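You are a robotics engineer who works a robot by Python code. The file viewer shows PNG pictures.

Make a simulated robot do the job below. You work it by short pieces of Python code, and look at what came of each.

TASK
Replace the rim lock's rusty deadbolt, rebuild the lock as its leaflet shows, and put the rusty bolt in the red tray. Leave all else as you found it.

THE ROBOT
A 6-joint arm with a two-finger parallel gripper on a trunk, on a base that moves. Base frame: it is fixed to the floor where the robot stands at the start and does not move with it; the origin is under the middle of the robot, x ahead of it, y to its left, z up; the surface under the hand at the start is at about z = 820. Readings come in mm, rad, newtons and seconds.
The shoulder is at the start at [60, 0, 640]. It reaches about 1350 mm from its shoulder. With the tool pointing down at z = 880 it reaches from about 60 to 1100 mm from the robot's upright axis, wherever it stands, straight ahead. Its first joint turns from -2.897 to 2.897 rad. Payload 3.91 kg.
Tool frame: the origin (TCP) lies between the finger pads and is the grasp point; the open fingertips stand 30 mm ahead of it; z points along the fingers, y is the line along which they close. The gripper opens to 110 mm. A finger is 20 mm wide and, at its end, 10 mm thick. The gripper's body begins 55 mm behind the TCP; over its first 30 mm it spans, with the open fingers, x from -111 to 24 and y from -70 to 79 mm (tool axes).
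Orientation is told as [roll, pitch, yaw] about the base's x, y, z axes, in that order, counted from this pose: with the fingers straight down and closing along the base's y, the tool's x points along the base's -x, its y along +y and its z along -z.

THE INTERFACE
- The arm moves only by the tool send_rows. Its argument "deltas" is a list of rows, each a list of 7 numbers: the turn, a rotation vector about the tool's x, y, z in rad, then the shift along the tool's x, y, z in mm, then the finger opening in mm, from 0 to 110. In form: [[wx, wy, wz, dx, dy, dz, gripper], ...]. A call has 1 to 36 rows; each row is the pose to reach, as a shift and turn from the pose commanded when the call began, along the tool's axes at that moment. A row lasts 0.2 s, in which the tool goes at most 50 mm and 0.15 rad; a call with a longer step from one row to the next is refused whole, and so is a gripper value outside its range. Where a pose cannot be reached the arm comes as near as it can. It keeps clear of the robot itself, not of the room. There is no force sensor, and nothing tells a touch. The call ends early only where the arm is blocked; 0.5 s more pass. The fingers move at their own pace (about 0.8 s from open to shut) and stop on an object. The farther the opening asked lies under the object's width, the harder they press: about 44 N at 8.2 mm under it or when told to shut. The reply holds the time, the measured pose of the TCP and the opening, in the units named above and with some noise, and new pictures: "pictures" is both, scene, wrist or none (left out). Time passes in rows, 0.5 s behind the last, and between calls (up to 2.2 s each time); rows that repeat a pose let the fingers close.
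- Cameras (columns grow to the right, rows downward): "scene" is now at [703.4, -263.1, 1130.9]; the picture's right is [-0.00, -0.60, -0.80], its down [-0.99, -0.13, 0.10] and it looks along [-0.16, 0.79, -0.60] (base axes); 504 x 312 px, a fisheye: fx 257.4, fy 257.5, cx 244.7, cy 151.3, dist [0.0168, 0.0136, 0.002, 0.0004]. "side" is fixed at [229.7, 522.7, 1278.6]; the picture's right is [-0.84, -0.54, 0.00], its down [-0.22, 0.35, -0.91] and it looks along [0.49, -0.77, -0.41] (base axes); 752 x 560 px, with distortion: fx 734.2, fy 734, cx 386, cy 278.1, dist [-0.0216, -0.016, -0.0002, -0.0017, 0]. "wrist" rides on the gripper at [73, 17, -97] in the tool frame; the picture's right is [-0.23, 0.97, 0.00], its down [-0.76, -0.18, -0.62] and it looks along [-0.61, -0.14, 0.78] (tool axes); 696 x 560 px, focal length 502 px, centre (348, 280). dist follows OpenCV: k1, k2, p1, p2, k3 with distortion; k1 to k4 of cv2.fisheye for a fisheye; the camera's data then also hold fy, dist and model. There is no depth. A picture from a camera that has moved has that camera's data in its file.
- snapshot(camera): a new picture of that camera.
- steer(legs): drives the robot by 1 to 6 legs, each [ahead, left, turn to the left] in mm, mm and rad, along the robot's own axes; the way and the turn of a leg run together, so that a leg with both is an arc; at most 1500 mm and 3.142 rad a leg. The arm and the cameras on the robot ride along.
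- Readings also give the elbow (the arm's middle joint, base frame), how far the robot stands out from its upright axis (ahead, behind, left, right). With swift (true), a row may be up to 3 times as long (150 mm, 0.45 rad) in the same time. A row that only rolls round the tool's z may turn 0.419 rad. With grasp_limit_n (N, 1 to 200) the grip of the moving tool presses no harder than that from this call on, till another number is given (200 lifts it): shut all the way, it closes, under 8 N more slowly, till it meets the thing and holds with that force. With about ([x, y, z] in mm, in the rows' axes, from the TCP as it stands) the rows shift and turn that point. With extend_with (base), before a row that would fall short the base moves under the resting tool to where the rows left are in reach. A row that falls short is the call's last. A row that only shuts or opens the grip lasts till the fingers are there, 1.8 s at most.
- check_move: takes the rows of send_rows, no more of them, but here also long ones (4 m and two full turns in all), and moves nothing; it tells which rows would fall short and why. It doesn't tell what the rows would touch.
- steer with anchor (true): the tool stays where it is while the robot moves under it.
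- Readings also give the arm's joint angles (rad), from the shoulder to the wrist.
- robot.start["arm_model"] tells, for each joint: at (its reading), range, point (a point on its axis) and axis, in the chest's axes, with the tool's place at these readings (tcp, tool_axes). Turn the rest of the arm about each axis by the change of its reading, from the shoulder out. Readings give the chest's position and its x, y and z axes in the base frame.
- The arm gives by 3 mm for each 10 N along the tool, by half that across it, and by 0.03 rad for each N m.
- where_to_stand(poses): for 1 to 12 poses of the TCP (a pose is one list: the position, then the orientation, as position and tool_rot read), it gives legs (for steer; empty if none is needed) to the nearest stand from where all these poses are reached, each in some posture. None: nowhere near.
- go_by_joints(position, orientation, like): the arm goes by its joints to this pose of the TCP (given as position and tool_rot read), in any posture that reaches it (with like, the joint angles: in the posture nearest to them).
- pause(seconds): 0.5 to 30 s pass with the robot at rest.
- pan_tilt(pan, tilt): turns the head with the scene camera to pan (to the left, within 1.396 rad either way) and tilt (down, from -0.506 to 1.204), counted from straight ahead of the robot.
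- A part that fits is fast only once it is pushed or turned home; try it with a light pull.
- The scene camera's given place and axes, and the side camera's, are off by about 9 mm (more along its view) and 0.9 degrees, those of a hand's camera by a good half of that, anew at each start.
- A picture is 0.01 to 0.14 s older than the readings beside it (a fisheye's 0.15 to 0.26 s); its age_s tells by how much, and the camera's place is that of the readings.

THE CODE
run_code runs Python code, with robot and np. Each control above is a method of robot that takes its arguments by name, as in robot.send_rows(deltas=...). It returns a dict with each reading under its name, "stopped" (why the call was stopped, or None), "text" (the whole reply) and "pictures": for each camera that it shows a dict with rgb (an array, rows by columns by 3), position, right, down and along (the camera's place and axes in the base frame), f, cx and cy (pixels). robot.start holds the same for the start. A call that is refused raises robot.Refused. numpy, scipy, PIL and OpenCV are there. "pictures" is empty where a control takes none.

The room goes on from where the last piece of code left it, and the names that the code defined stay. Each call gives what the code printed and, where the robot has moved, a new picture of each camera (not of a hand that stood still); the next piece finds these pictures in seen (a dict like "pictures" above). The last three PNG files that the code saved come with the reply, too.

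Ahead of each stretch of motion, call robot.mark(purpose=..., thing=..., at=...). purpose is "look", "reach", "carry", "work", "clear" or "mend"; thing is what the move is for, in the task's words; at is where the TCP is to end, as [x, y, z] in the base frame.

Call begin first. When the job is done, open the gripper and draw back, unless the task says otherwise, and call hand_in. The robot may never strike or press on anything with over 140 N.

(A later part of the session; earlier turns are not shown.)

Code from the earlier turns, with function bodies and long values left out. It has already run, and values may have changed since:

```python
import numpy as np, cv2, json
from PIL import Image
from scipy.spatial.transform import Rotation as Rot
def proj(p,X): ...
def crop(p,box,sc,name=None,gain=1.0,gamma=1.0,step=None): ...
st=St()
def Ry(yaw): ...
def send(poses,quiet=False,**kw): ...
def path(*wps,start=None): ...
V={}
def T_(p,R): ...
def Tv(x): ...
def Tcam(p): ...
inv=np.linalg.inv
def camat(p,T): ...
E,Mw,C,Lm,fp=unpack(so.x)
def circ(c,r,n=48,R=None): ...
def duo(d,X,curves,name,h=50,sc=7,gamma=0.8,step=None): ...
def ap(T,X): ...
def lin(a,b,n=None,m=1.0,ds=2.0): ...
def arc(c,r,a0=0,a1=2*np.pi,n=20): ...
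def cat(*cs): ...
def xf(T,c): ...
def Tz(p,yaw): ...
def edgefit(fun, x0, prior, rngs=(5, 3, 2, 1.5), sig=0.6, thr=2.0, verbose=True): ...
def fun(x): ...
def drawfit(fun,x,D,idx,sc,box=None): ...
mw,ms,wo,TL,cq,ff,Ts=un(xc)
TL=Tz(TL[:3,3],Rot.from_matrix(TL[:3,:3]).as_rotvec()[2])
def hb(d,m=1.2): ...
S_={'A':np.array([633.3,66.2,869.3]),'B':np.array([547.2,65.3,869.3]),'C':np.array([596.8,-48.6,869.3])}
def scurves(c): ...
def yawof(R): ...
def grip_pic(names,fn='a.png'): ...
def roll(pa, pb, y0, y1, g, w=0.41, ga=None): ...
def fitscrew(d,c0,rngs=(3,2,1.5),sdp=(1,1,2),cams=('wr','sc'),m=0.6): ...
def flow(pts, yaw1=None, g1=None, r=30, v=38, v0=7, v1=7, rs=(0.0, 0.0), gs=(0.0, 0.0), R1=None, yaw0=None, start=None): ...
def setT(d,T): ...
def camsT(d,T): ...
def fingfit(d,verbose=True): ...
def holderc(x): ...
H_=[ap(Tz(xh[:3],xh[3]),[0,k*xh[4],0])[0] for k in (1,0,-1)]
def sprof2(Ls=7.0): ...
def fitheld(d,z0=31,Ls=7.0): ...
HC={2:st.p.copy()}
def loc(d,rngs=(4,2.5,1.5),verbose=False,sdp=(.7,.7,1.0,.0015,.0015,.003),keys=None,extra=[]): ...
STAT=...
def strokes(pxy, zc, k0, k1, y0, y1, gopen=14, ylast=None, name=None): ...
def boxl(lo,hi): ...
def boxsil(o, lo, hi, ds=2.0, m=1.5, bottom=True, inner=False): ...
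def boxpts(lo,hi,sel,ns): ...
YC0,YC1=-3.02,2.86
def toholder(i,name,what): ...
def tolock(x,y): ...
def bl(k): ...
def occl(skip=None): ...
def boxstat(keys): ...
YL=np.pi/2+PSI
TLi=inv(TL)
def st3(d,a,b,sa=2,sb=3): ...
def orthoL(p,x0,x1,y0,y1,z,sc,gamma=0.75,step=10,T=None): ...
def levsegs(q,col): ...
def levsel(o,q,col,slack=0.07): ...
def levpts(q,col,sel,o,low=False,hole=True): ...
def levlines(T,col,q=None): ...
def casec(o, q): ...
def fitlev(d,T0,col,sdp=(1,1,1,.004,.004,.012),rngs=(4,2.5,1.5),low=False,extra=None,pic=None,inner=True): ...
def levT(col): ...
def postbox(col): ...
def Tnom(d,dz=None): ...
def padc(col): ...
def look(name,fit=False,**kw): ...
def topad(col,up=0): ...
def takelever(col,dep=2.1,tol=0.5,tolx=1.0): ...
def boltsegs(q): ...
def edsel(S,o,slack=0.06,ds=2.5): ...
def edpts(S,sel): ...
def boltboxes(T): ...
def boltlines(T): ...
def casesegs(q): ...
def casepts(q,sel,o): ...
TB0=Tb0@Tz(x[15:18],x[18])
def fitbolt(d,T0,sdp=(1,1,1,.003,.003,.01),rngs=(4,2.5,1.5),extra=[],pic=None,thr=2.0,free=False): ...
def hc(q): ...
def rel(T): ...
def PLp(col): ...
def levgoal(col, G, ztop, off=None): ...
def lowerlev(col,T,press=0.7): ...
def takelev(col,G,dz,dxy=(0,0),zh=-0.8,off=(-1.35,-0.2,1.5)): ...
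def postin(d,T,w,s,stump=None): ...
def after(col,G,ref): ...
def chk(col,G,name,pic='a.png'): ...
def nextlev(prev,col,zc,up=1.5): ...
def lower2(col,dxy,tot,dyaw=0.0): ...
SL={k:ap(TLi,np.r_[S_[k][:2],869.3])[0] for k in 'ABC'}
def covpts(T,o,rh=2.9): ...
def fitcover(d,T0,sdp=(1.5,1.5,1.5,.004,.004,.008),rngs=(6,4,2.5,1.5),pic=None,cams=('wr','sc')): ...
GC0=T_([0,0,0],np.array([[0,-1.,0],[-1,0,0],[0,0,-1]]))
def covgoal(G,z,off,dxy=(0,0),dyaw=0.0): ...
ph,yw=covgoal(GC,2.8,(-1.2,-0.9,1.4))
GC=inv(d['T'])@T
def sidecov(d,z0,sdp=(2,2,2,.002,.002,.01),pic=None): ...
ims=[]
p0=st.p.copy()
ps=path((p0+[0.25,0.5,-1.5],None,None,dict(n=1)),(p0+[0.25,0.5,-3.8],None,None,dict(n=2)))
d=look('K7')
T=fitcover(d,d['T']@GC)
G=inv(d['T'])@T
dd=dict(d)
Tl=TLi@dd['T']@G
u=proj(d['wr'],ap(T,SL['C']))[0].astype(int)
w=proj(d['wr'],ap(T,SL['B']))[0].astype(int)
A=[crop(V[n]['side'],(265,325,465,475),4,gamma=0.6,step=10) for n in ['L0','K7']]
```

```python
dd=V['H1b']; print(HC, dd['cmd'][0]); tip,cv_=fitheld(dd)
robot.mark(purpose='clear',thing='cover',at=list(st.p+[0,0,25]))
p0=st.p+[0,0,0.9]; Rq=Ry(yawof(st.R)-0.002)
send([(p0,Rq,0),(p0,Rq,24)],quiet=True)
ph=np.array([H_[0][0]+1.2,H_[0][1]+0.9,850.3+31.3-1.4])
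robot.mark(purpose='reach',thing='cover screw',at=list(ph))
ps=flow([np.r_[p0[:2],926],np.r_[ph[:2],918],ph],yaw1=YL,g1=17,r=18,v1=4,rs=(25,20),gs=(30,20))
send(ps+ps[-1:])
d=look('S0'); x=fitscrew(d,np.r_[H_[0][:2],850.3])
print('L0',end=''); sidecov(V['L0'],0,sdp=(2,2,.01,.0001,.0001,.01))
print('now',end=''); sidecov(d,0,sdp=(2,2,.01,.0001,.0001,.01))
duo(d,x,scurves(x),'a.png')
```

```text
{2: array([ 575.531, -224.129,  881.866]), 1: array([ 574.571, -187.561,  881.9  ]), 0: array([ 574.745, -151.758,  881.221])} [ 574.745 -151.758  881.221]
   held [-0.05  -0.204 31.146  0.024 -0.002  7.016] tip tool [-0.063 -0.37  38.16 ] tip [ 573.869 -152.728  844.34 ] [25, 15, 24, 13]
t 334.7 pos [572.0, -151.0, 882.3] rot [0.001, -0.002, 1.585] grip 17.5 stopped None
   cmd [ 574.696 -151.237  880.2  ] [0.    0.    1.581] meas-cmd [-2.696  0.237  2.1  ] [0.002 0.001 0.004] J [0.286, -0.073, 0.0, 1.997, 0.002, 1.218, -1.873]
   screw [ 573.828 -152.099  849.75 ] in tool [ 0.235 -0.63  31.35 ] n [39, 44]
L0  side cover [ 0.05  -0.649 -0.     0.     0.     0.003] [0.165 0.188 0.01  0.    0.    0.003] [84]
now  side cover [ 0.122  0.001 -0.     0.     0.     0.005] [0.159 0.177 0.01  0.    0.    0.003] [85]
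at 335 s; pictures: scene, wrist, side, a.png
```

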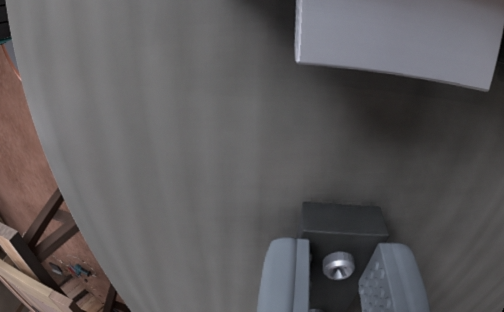

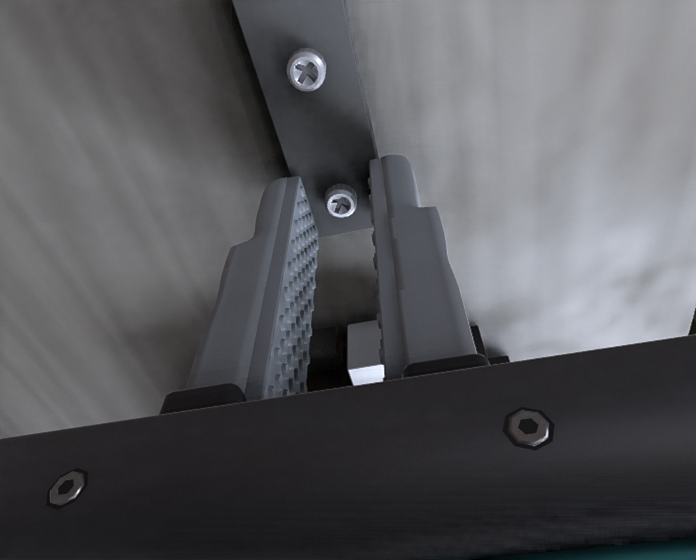

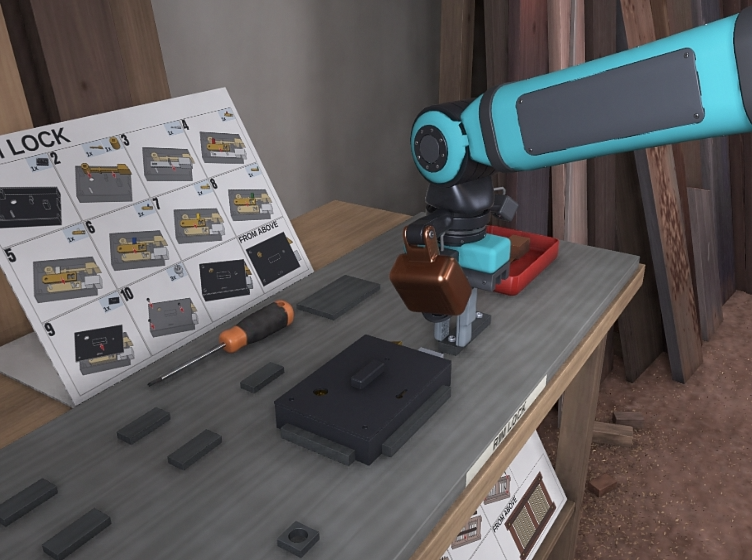

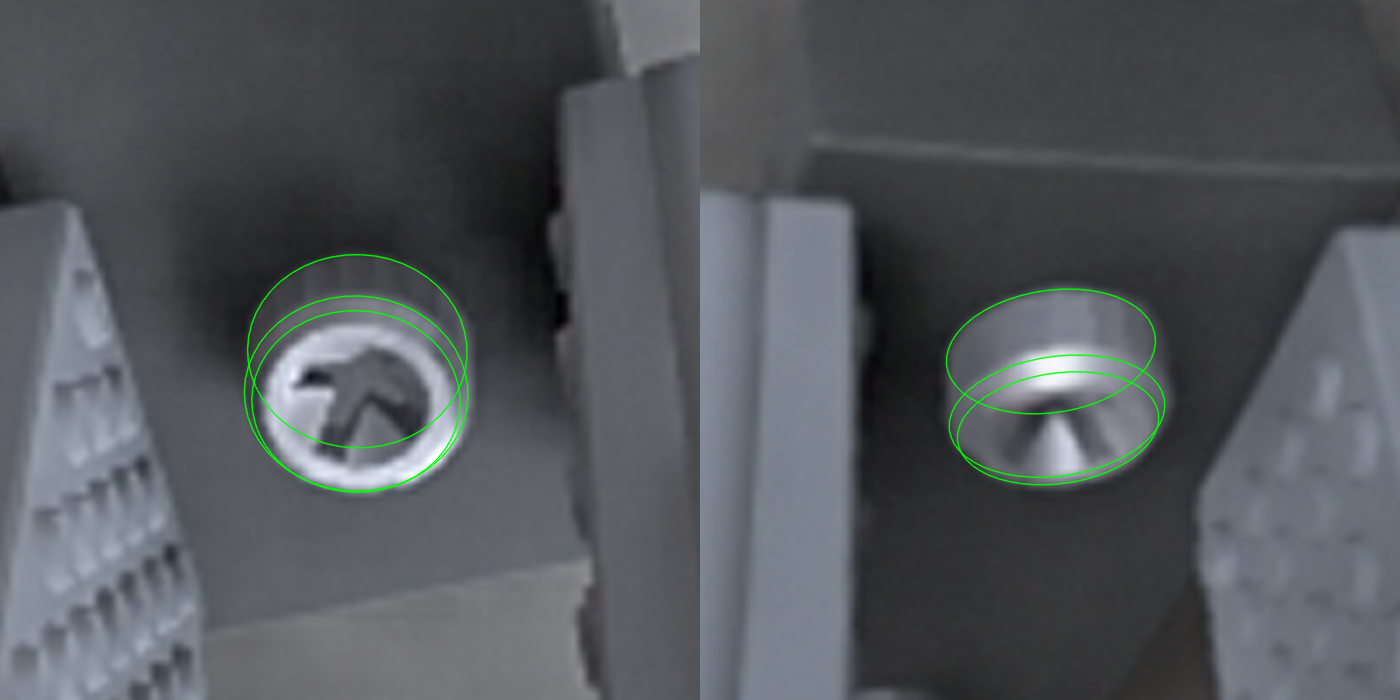

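```python
def takescrew(d,x,key,yw,off,zh=2.0,via=None):
    e=ap(inv(d['T']),x)[0]; dw=d['T'][:3,:3]@np.r_[e[:2],0]; dz=float(np.clip(31.2-e[2],-1.5,1.0))
    p0=st.p+np.r_[dw[:2],dz]
    send([(p0,st.R,st.g),(p0,st.R,0)],quiet=True); print('grip',st.last['gripper_width'])
    ph=np.r_[np.array(S_[key][:2])+[0,0.5],869.3+zh+38.0]-np.array(off)
    robot.mark(purpose='carry',thing='cover screw',at=list(ph))
    zt=932
    ps=flow([np.r_[p0[:2],zt],np.r_[ph[:2],zt],ph],yaw1=yw,r=16,v1=4,rs=(22,12))
    send(ps+ps[-1:])
def holechk(name,key):
    d=look(name); tip,cv_=fitheld(d); tt=ap(inv(d['T']),tip)[0]
    loc(d,keys=['cover'],sdp=(1,1,1.5,.002,.002,.003)); tip=ap(d['T'],tt)[0]; tip2,cv_=fitheld(d)
    hc=np.r_[S_[key][:2],869.3]
    print('tip - cover hole',(tip2-hc).round(2))
    duo(d,hc,cv_+[(circ(hc,3.0),(255,255,0))],'a.png',h=40,sc=9)
    duo(d,hc,[],'b.png',h=40,sc=9,gamma=0.6,step=10)
    return d,tip2
takescrew(d,x,'C',YC1,(-1.3,-1.2,1.4))
d,tip=holechk('SC1','C')
```

```text
grip 7.7
t 338.5 pos [596.0, -44.4, 910.4] rot [0.001, -0.003, 2.862] grip 7.7 stopped None
   cmd [597.982 -46.733 907.9  ] [0.   0.   2.86] meas-cmd [-1.982  2.333  2.5  ] [-0.     0.003  0.002] J [0.082, -0.079, 0.0, 1.95, -0.002, 1.271, -2.944]
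   held [ 0.1    0.078 30.398  0.028  0.008  7.409] tip tool [ 0.157 -0.133 37.804] tip [596.706 -47.259 870.996] [17, 17, 26, 19]
   loc [595.785 -47.742 909.484] [-0.001  0.005  2.861] true-cmd [-2.197 -1.009  1.584] n [45, 44] sd [0.09 0.14 0.07]
   held [ 0.1    0.078 30.398  0.028  0.008  7.409] tip tool [ 0.157 -0.133 37.804] tip [596.155 -47.683 871.682] [17, 17, 26, 19]
tip - cover hole [-0.53  0.75  2.38]
at 339 s; pictures: scene, wrist, side, a.png, b.png
```

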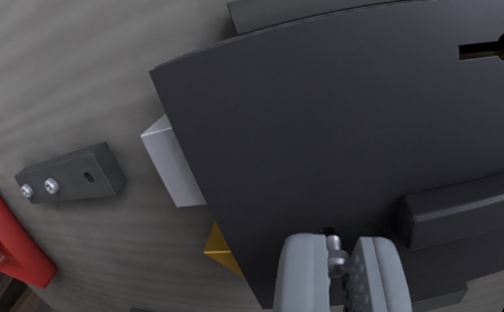

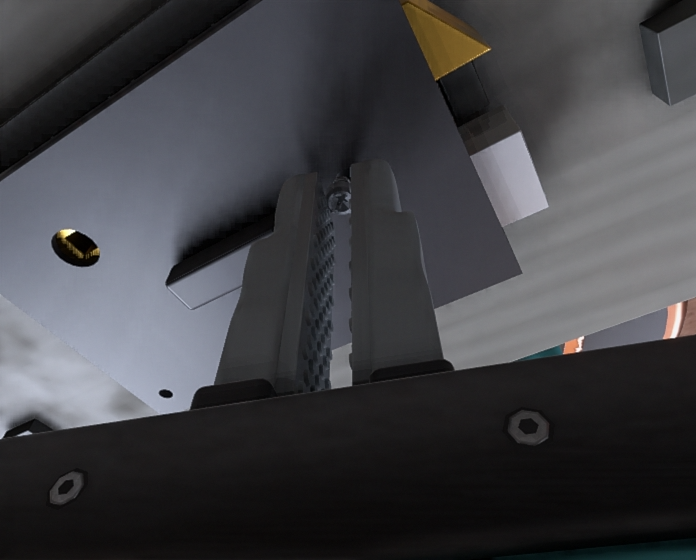

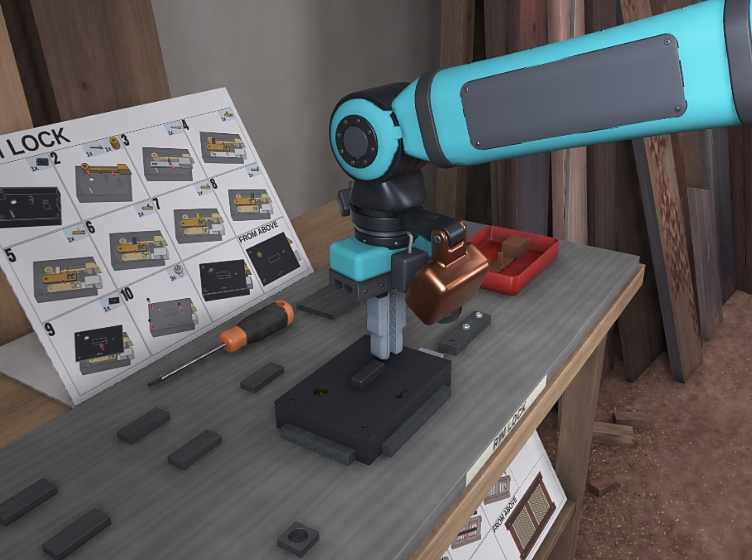

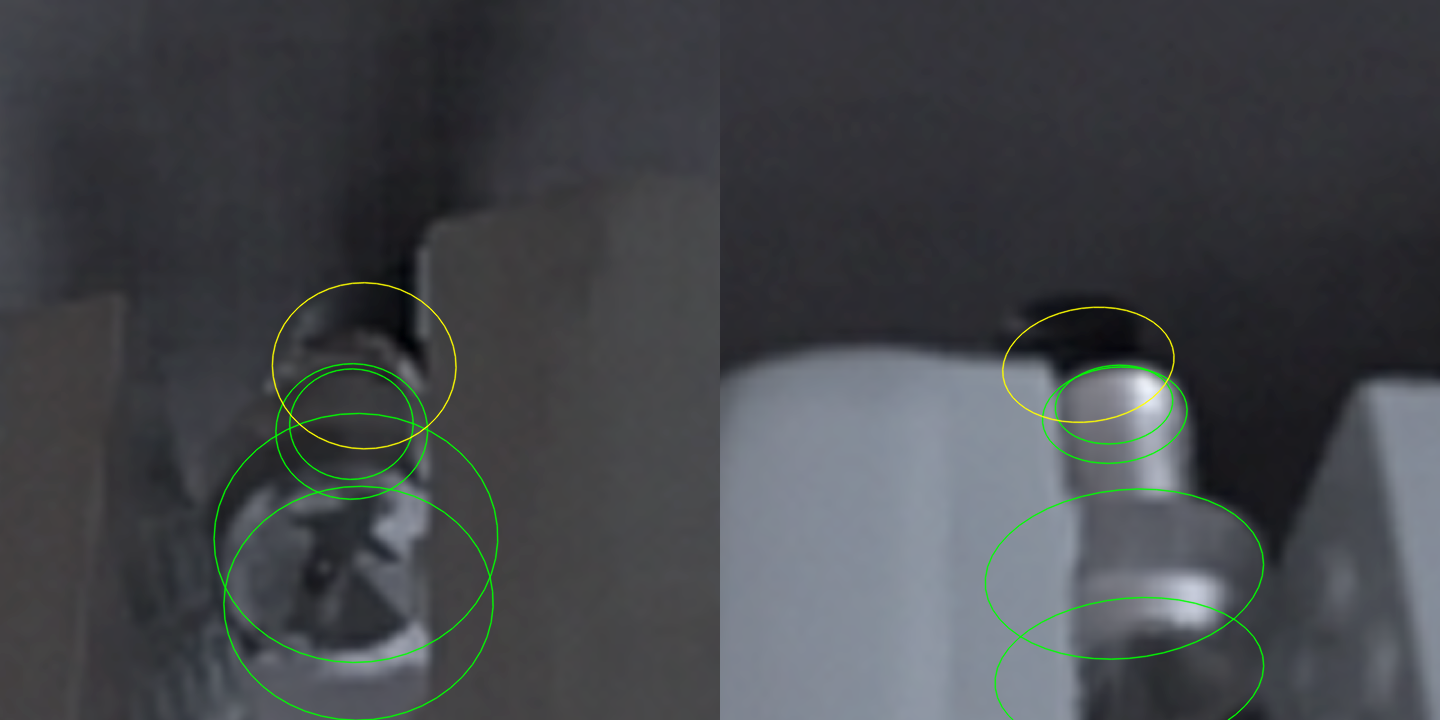

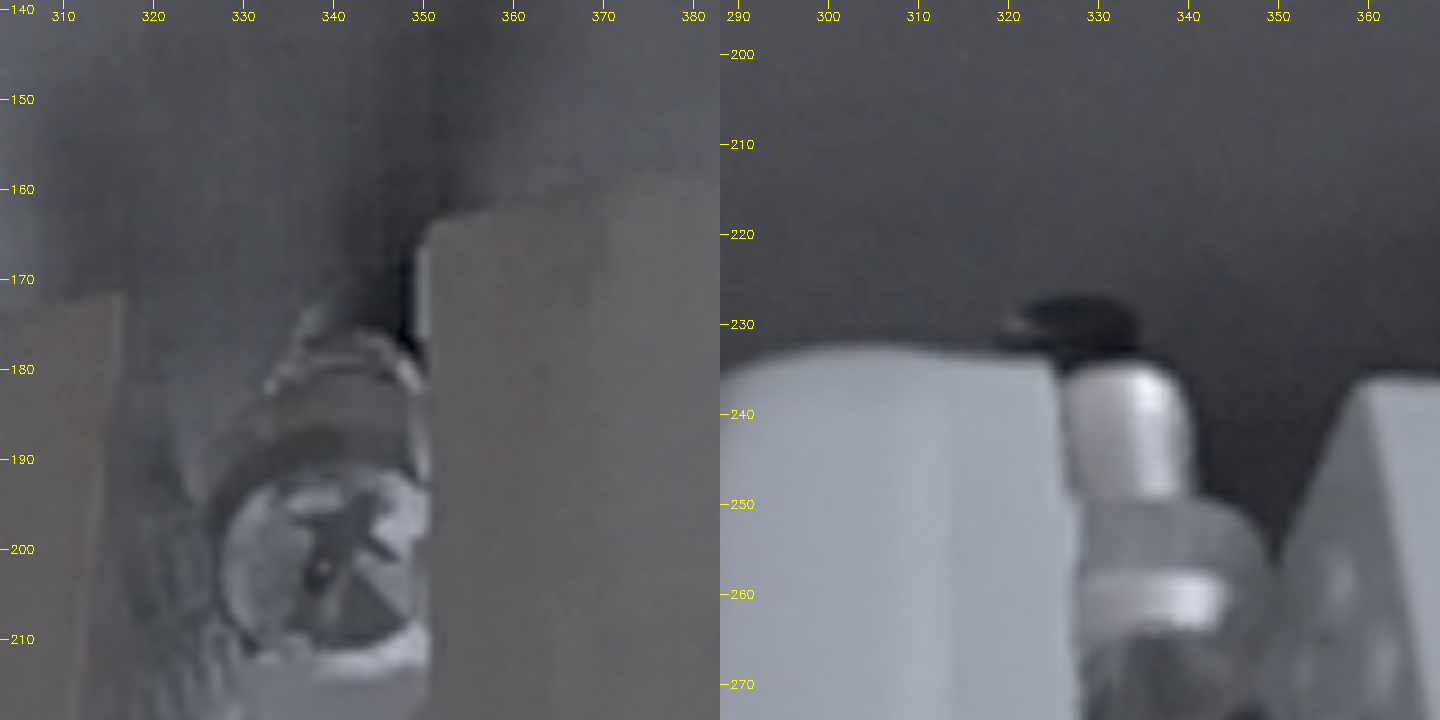

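```python
f,x,D=d['fit']; a=drawfit(f,x,D,[0],1.3,(0,0,696,430)); b=drawfit(f,x,D,[1],559/312,(100,0,504,312)); Image.fromarray(np.hstack([a[:556],b[:556]])).save('a.png')
hc=np.r_[S_['C'][:2],869.3]
def stretch(im,lo,hi): return np.clip((im.astype(float)-lo)/(hi-lo)*255,0,255).astype(np.uint8)
ims=[]
for c,box in (('wr',(322,160,362,200)),('sc',(308,215,348,255))):
    im=stretch(crop(d[c],box,16),10,70).copy()
    for cv_,cc in [(circ(hc,3.0),(255,255,0)),(circ(hc-[0,0,3],3.0),(255,120,0))]:
        uv=(proj(d[c],cv_)-box[:2])*16
        for q in uv[::2]: cv2.circle(im,(int(q[0]),int(q[1])),1,cc,-1)
    ims.append(im)
Image.fromarray(np.hstack(ims)).save('b.png'); print(d['T'][:3,:3]@d['so'])
```

```text
[0.782 2.373 0.002]
at 339 s; pictures: a.png, b.png
```

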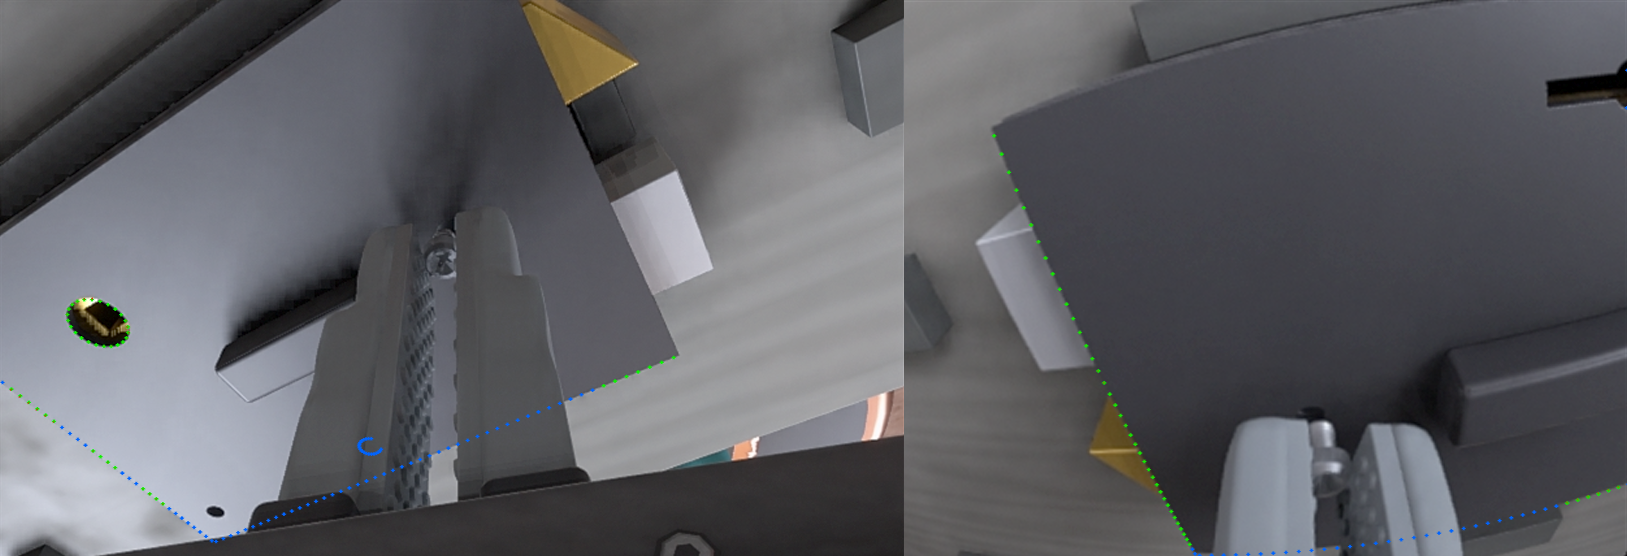

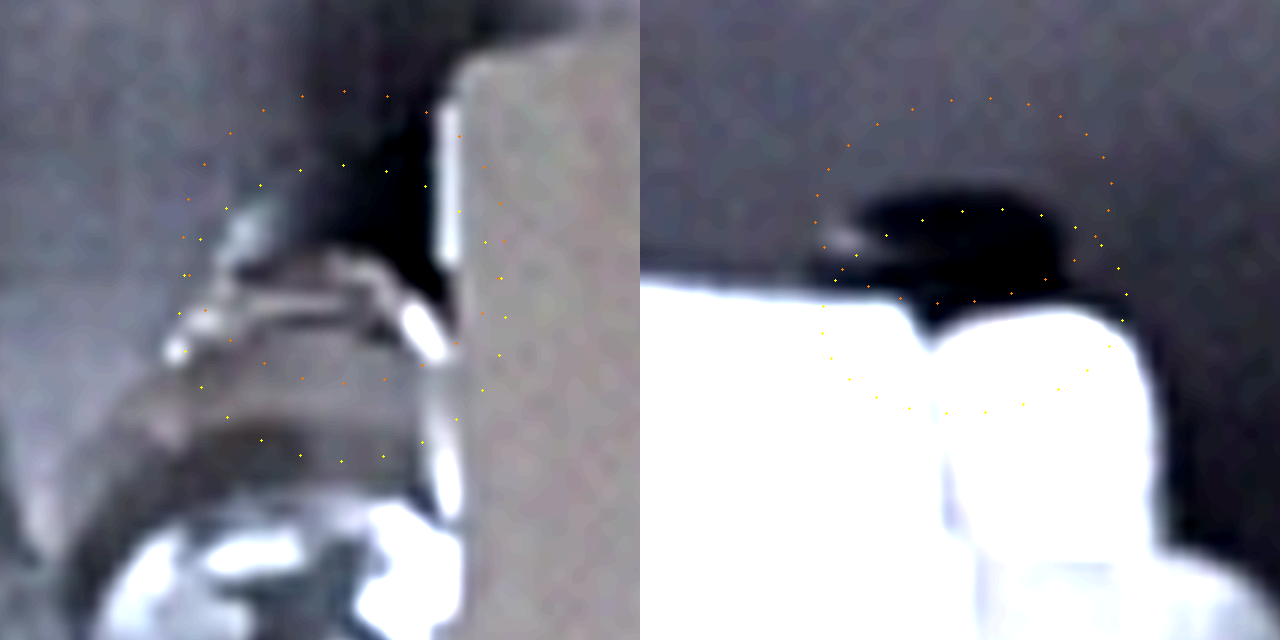

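```python
p0=st.p.copy(); c=np.array([0.15,-1.4,0])
send([(p0+c+[0,0,-0.8],st.R,0),(p0+c+[0,0,-2.0],st.R,0),(p0+c+[0,0,-3.3],st.R,0),(p0+c+[0,0,-4.6],st.R,0),(p0+c+[0,0,-4.6],st.R,0)])
d,tip=holechk('SC2','C')
grip_pic(['SC1','SC2'],'c.png')
```

```text
t 339.6 pos [597.0, -47.1, 904.8] rot [0.002, -0.003, 2.86] grip 7.7 stopped None
   cmd [598.132 -48.133 903.3  ] [0.   0.   2.86] meas-cmd [-1.132  1.033  1.5  ] [-0.001  0.003  0.   ] J [0.086, -0.077, 0.0, 1.957, -0.002, 1.262, -2.946]
   held [ 0.414 -0.273 31.11   0.023  0.002  6.288] tip tool [ 0.426 -0.42  37.397] tip [597.195 -48.459 866.804] [25, 17, 24, 19]
   loc [596.103 -49.301 904.759] [0.    0.003 2.86 ] true-cmd [-2.029 -1.168  1.459] n [38, 38] sd [0.09 0.14 0.07]
   held [ 0.414 -0.273 31.11   0.023  0.002  6.288] tip tool [ 0.426 -0.42  37.397] tip [596.73  -49.052 867.363] [25, 17, 24, 19]
tip - cover hole [ 0.05 -0.62 -1.94]
at 340 s; pictures: scene, wrist, side, a.png, b.png, c.png
```

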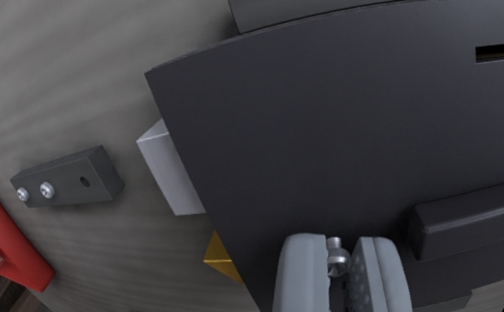

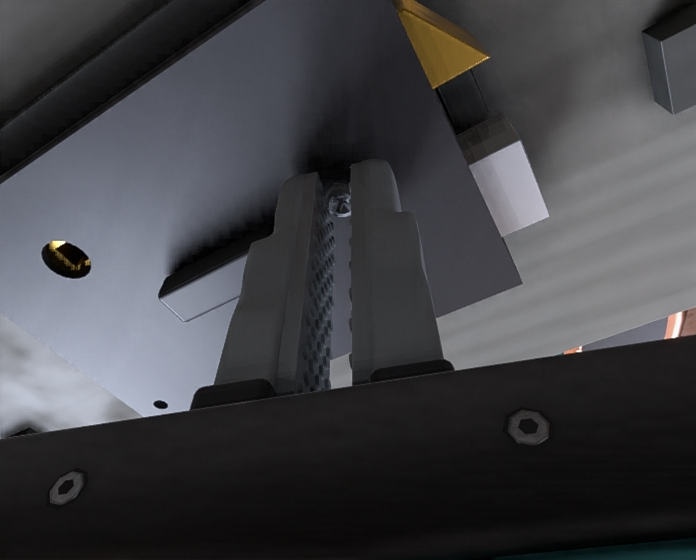

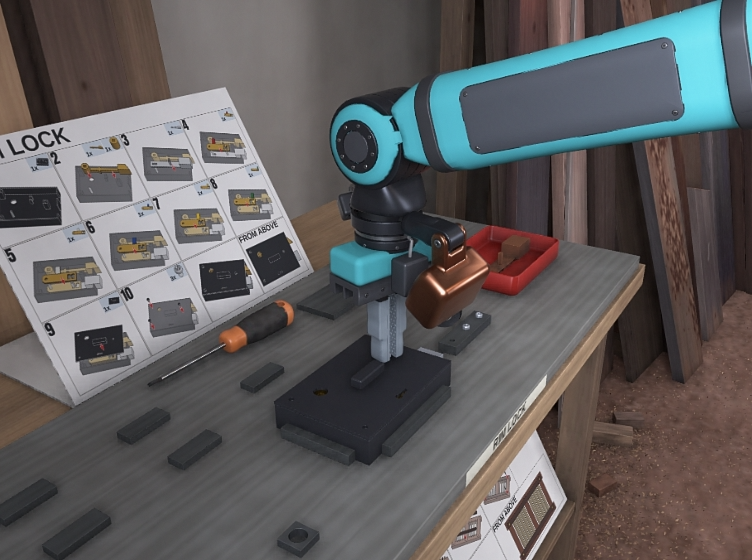

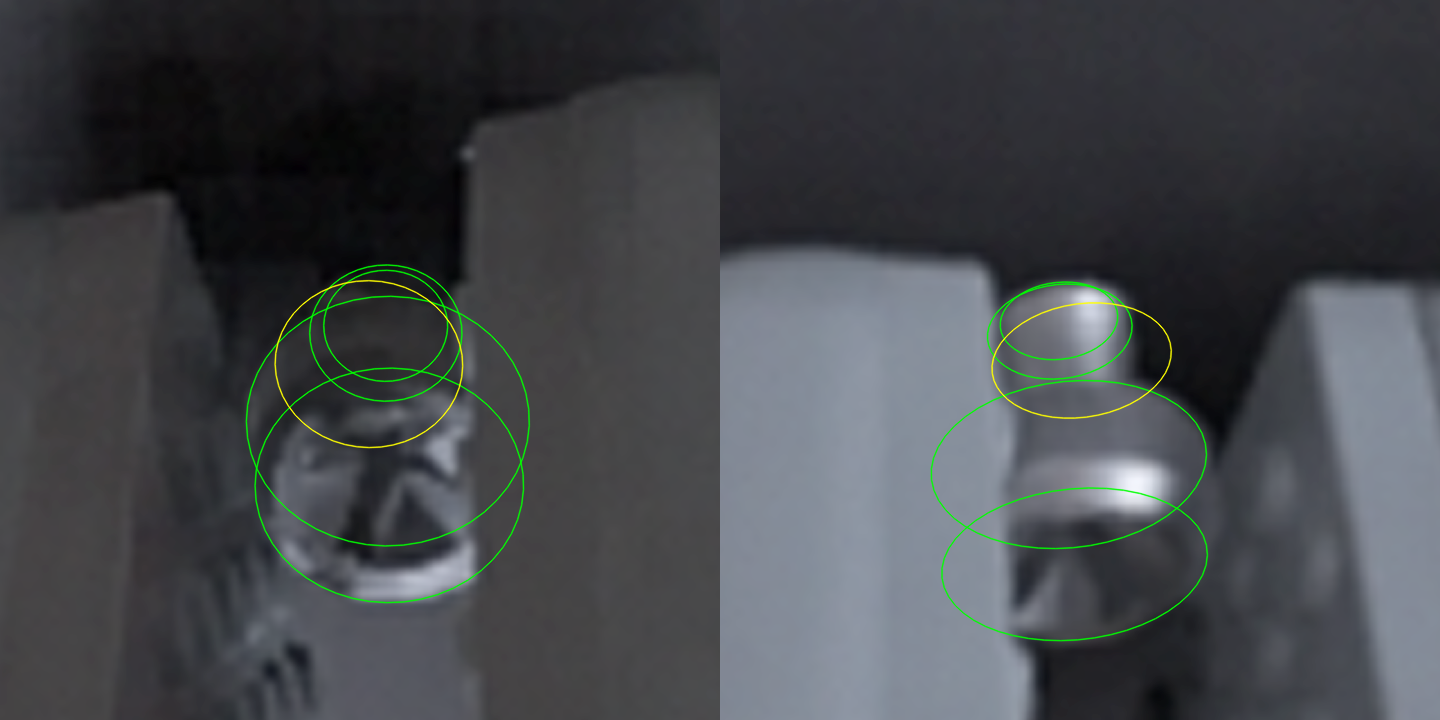

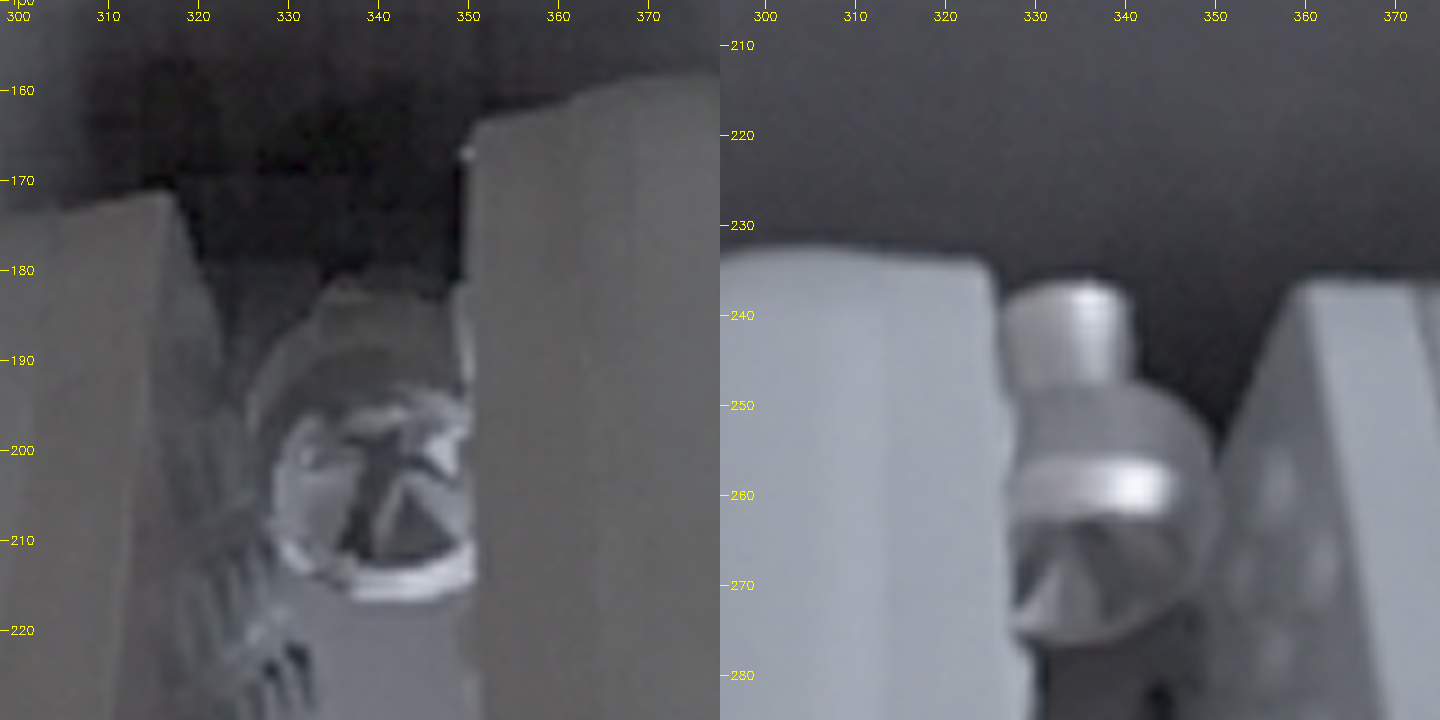

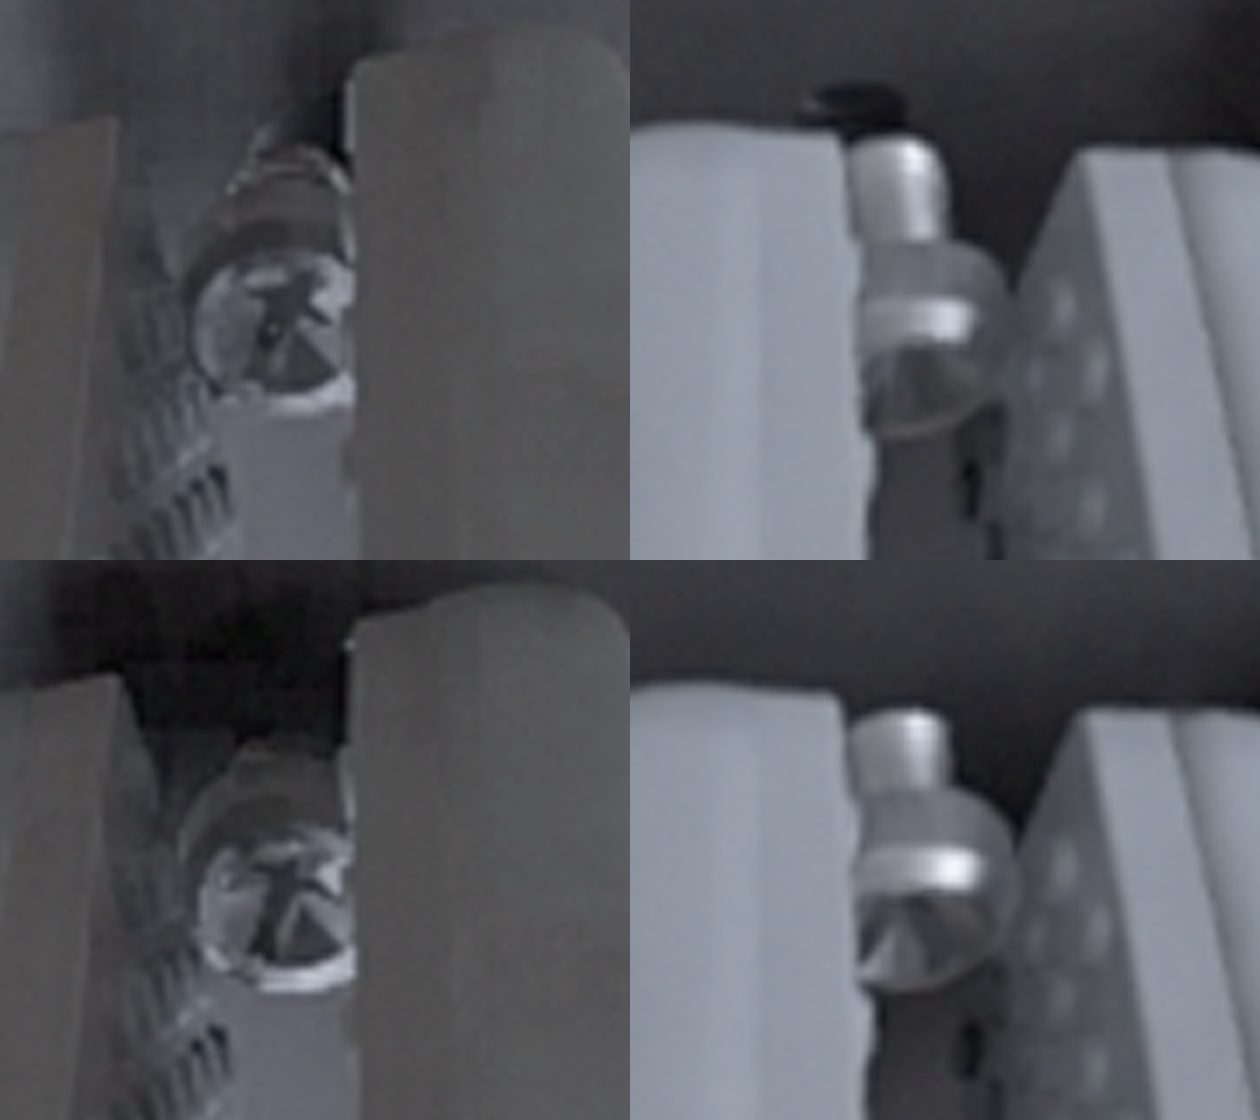

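```python
pC2=np.array([598.1,-48.5])
robot.mark(purpose='work',thing='cover screw',at=[*pC2,900.8])
send([(np.r_[pC2,902.3],st.R,0),(np.r_[pC2,901.5],st.R,0)]+roll(np.r_[pC2,901.2],np.r_[pC2,900.9],YC1,YC0,0))
def hchk(name,key,pic=None):
    d=look(name); tip,cv_=fitheld(d); zt=ap(inv(d['T']),cv_[0].mean(0))[0][2]
    loc(d,keys=['cover'],sdp=(1,1,1.5,.002,.002,.003))
    print('   head base over cover',round(d['T'][2,3]-zt-869.3,2),'z_tool',round(zt,2))
    return d
d=hchk('SC3','C'); grip_pic(['SC2','SC3'],'c.png')
print('now',end=''); sidecov(d,0,sdp=(2,2,.01,.0001,.0001,.01))
```

```text
t 343.9 pos [596.8, -45.5, 904.3] rot [-0.003, 0.0, -3.018] grip 7.9 stopped None
   cmd [598.1 -48.5 900.9] [ 0.    0.   -3.02] meas-cmd [-1.3  3.   3.4] [0.003 0.    0.002] J [0.087, -0.077, 0.0, 1.958, 0.003, 1.257, 2.929]
   held [ 0.292 -0.21  31.165  0.013 -0.012  6.283] tip tool [ 0.219 -0.294 37.448] tip [596.819 -48.778 864.352] [27, 17, 26, 16]
   loc [596.386 -48.609 903.435] [-0.     0.001 -3.014] true-cmd [-1.714 -0.109  2.535] n [66, 64] sd [0.07 0.06 0.09]
   head base over cover 2.97 z_tool 31.17
now  side cover [ 0.296 -0.03   0.     0.     0.     0.006] [0.165 0.18  0.01  0.    0.    0.003] [85]
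at 344 s; pictures: scene, wrist, side, c.png
```

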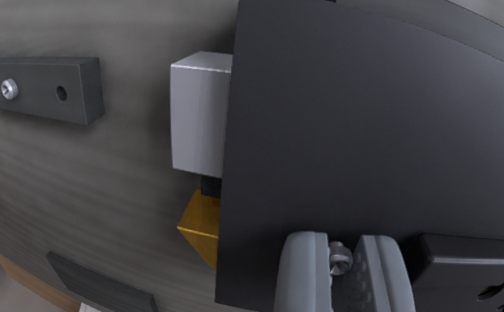

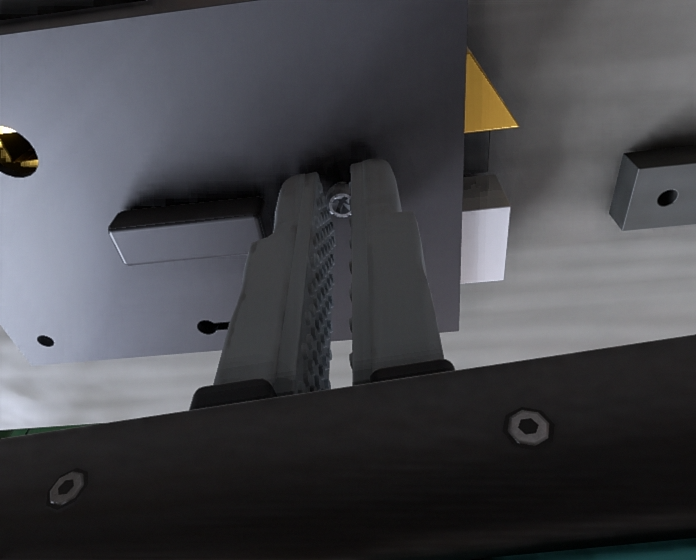

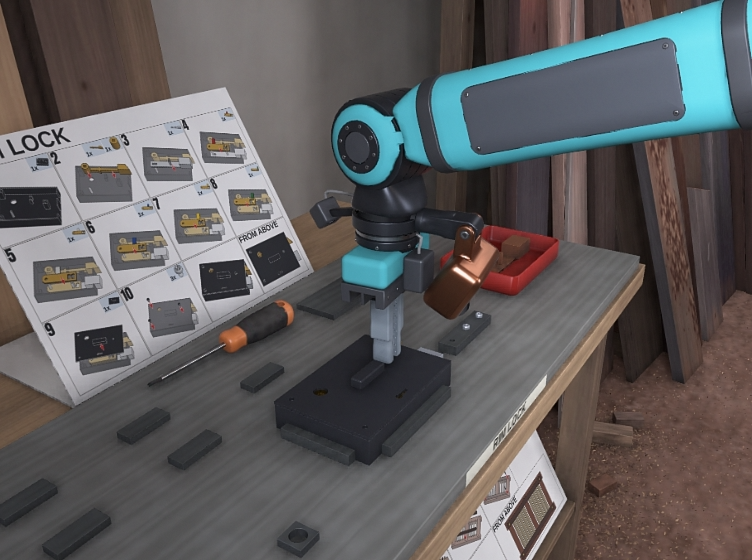

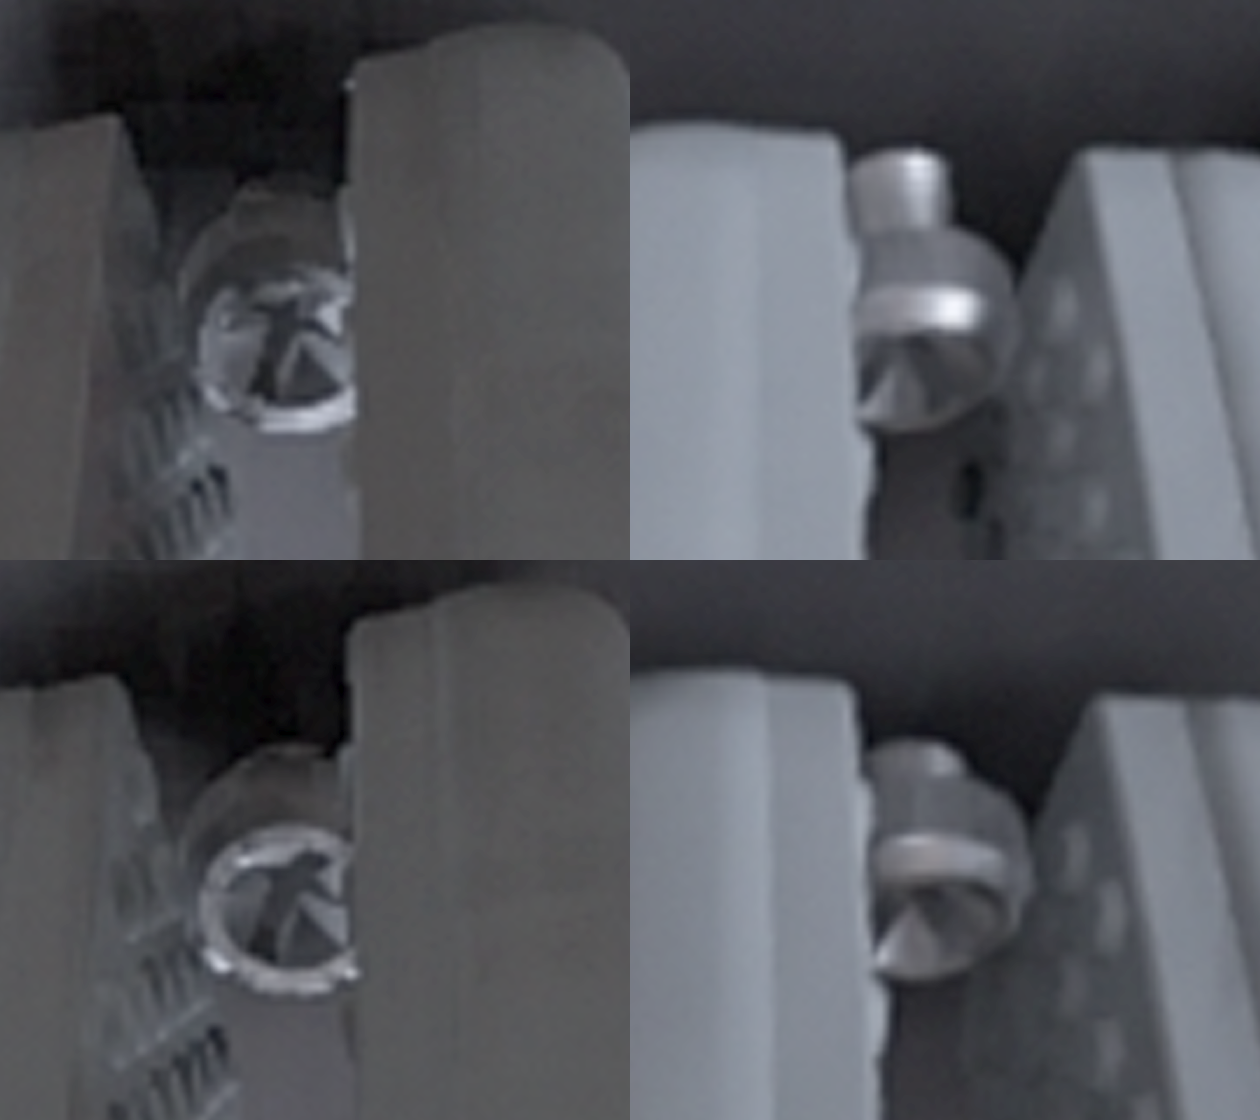

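```python
def covoff(n):
    dd=dict(V[n]); 
    if 'so' not in dd: setT(dd,Tnom(dd)); fingfit(dd,False)
    setT(dd,Tnom(dd)); loc(dd,keys=['cover'],sdp=(1,1,1.5,.002,.002,.003)); Ta=dd['T'].copy()
    # now only x, y, yaw of the room against that pose
    items=[]
    for c in ('wr','sc'):
        cl=[];bx=hb(dd)+[(TL,(-55.7,-80.7,-3),(55.7,80.7,0)),(TL,(-8,-25,0),(8,25,11))]+boltboxes(TB0)
        for k in ('fence','holder','pads'):
            a,b=STAT[k](dd[c]['position']); cl.append(a); bx=bx+b
        items.append((c,cat(*cl),bx))
    f=lambda x:[(dd[c],xf(TL@Tz([x[0],x[1],0],x[2])@TLi,a),bx) for c,a,bx in items]
    x,sd,D=edgefit(f,np.zeros(3),lambda x:x/np.array([1,1,.005]),rngs=(4,2.5,1.5),verbose=False)
    print(n,'cover vs room',(-x).round(3),sd.round(3),[int(e[2].sum()) for e in D])
for n in ['C0','C0b','SC3','Cs1','Cs2','SC2']: covoff(n)
for n in ['L0','C0','Cs1','Cs3','Cs5','S0','SC1','SC2','SC3']:
    if 'si' not in V[n]: V[n]['si']=camat(V[n]['side'],Tcam(V[n]['side'])@E['side'])
    print(n,end=''); sidecov(V[n],0,sdp=(2,2,.01,.0001,.0001,.01))
A=[crop(V[n]['scene'],(150,20,300,312),2.8,gamma=0.6,step=20) for n in ['C0b','SC3']]+[crop(V[n]['wrist'],(420,40,570,332),2.8,gamma=0.7,step=20) for n in ['C0b','SC3']]
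Image.fromarray(np.hstack(A)).save('a.png')
```

```text
loc [596.677 -49.495 902.791] [ 0.001  0.001 -3.017] true-cmd [-0.905 -1.662  0.994] n [52, 52] sd [0.09 0.09 0.14]
C0 cover vs room [-0.106  1.025  0.003] [0.047 0.067 0.   ] [31, 29]
   loc [596.394 -49.439 902.486] [ 0.003  0.    -3.019] true-cmd [-1.188 -1.606  0.689] n [54, 49] sd [0.1  0.07 0.1 ]
C0b cover vs room [0.097 1.139 0.006] [0.048 0.062 0.   ] [31, 33]
   loc [596.386 -48.609 903.435] [-0.     0.001 -3.014] true-cmd [-1.714 -0.109  2.535] n [66, 64] sd [0.07 0.06 0.09]
SC3 cover vs room [0.252 1.534 0.002] [0.052 0.063 0.001] [31, 39]
   loc [596.328 -48.624 901.909] [-0.002  0.005  2.858] true-cmd [-1.461 -1.692  0.612] n [35, 39] sd [0.09 0.13 0.07]
Cs1 cover vs room [0.148 0.574 0.005] [0.029 0.098 0.001] [32, 75]
   loc [596.145 -48.453 902.667] [-0.001  0.002  2.86 ] true-cmd [-1.644 -1.521  0.77 ] n [41, 39] sd [0.09 0.13 0.07]
Cs2 cover vs room [0.101 0.965 0.004] [0.029 0.126 0.001] [32, 71]
   loc [596.103 -49.301 904.759] [0.    0.003 2.86 ] true-cmd [-2.029 -1.168  1.459] n [38, 38] sd [0.09 0.14 0.07]
SC2 cover vs room [ 0.12   0.345 -0.002] [0.027 0.099 0.001] [32, 64]
L0  side cover [ 0.05  -0.649 -0.     0.     0.     0.003] [0.165 0.188 0.01  0.    0.    0.003] [84]
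C0  side cover [ 0.086 -0.05  -0.     0.     0.     0.006] [0.16  0.181 0.01  0.    0.    0.003] [84]
Cs1  side cover [ 0.097 -0.056 -0.     0.     0.     0.006] [0.16  0.182 0.01  0.    0.    0.003] [84]
Cs3  side cover [ 0.025  0.781 -0.     0.     0.     0.007] [0.162 0.175 0.01  0.    0.    0.003] [85]
Cs5  side cover [ 0.106  0.735 -0.     0.     0.     0.007] [0.167 0.181 0.01  0.    0.    0.003] [84]
S0  side cover [ 0.122  0.001 -0.     0.     0.     0.005] [0.159 0.177 0.01  0.    0.    0.003] [85]
SC1  side cover [0.122 0.01  0.    0.    0.    0.005] [0.16  0.178 0.01  0.    0.    0.003] [86]
SC2  side cover [ 0.281 -0.066 -0.     0.     0.     0.005] [0.164 0.179 0.01  0.    0.    0.003] [85]
SC3  side cover [ 0.296 -0.03   0.     0.     0.     0.006] [0.165 0.18  0.01  0.    0.    0.003] [85]
at 344 s; pictures: a.png
```

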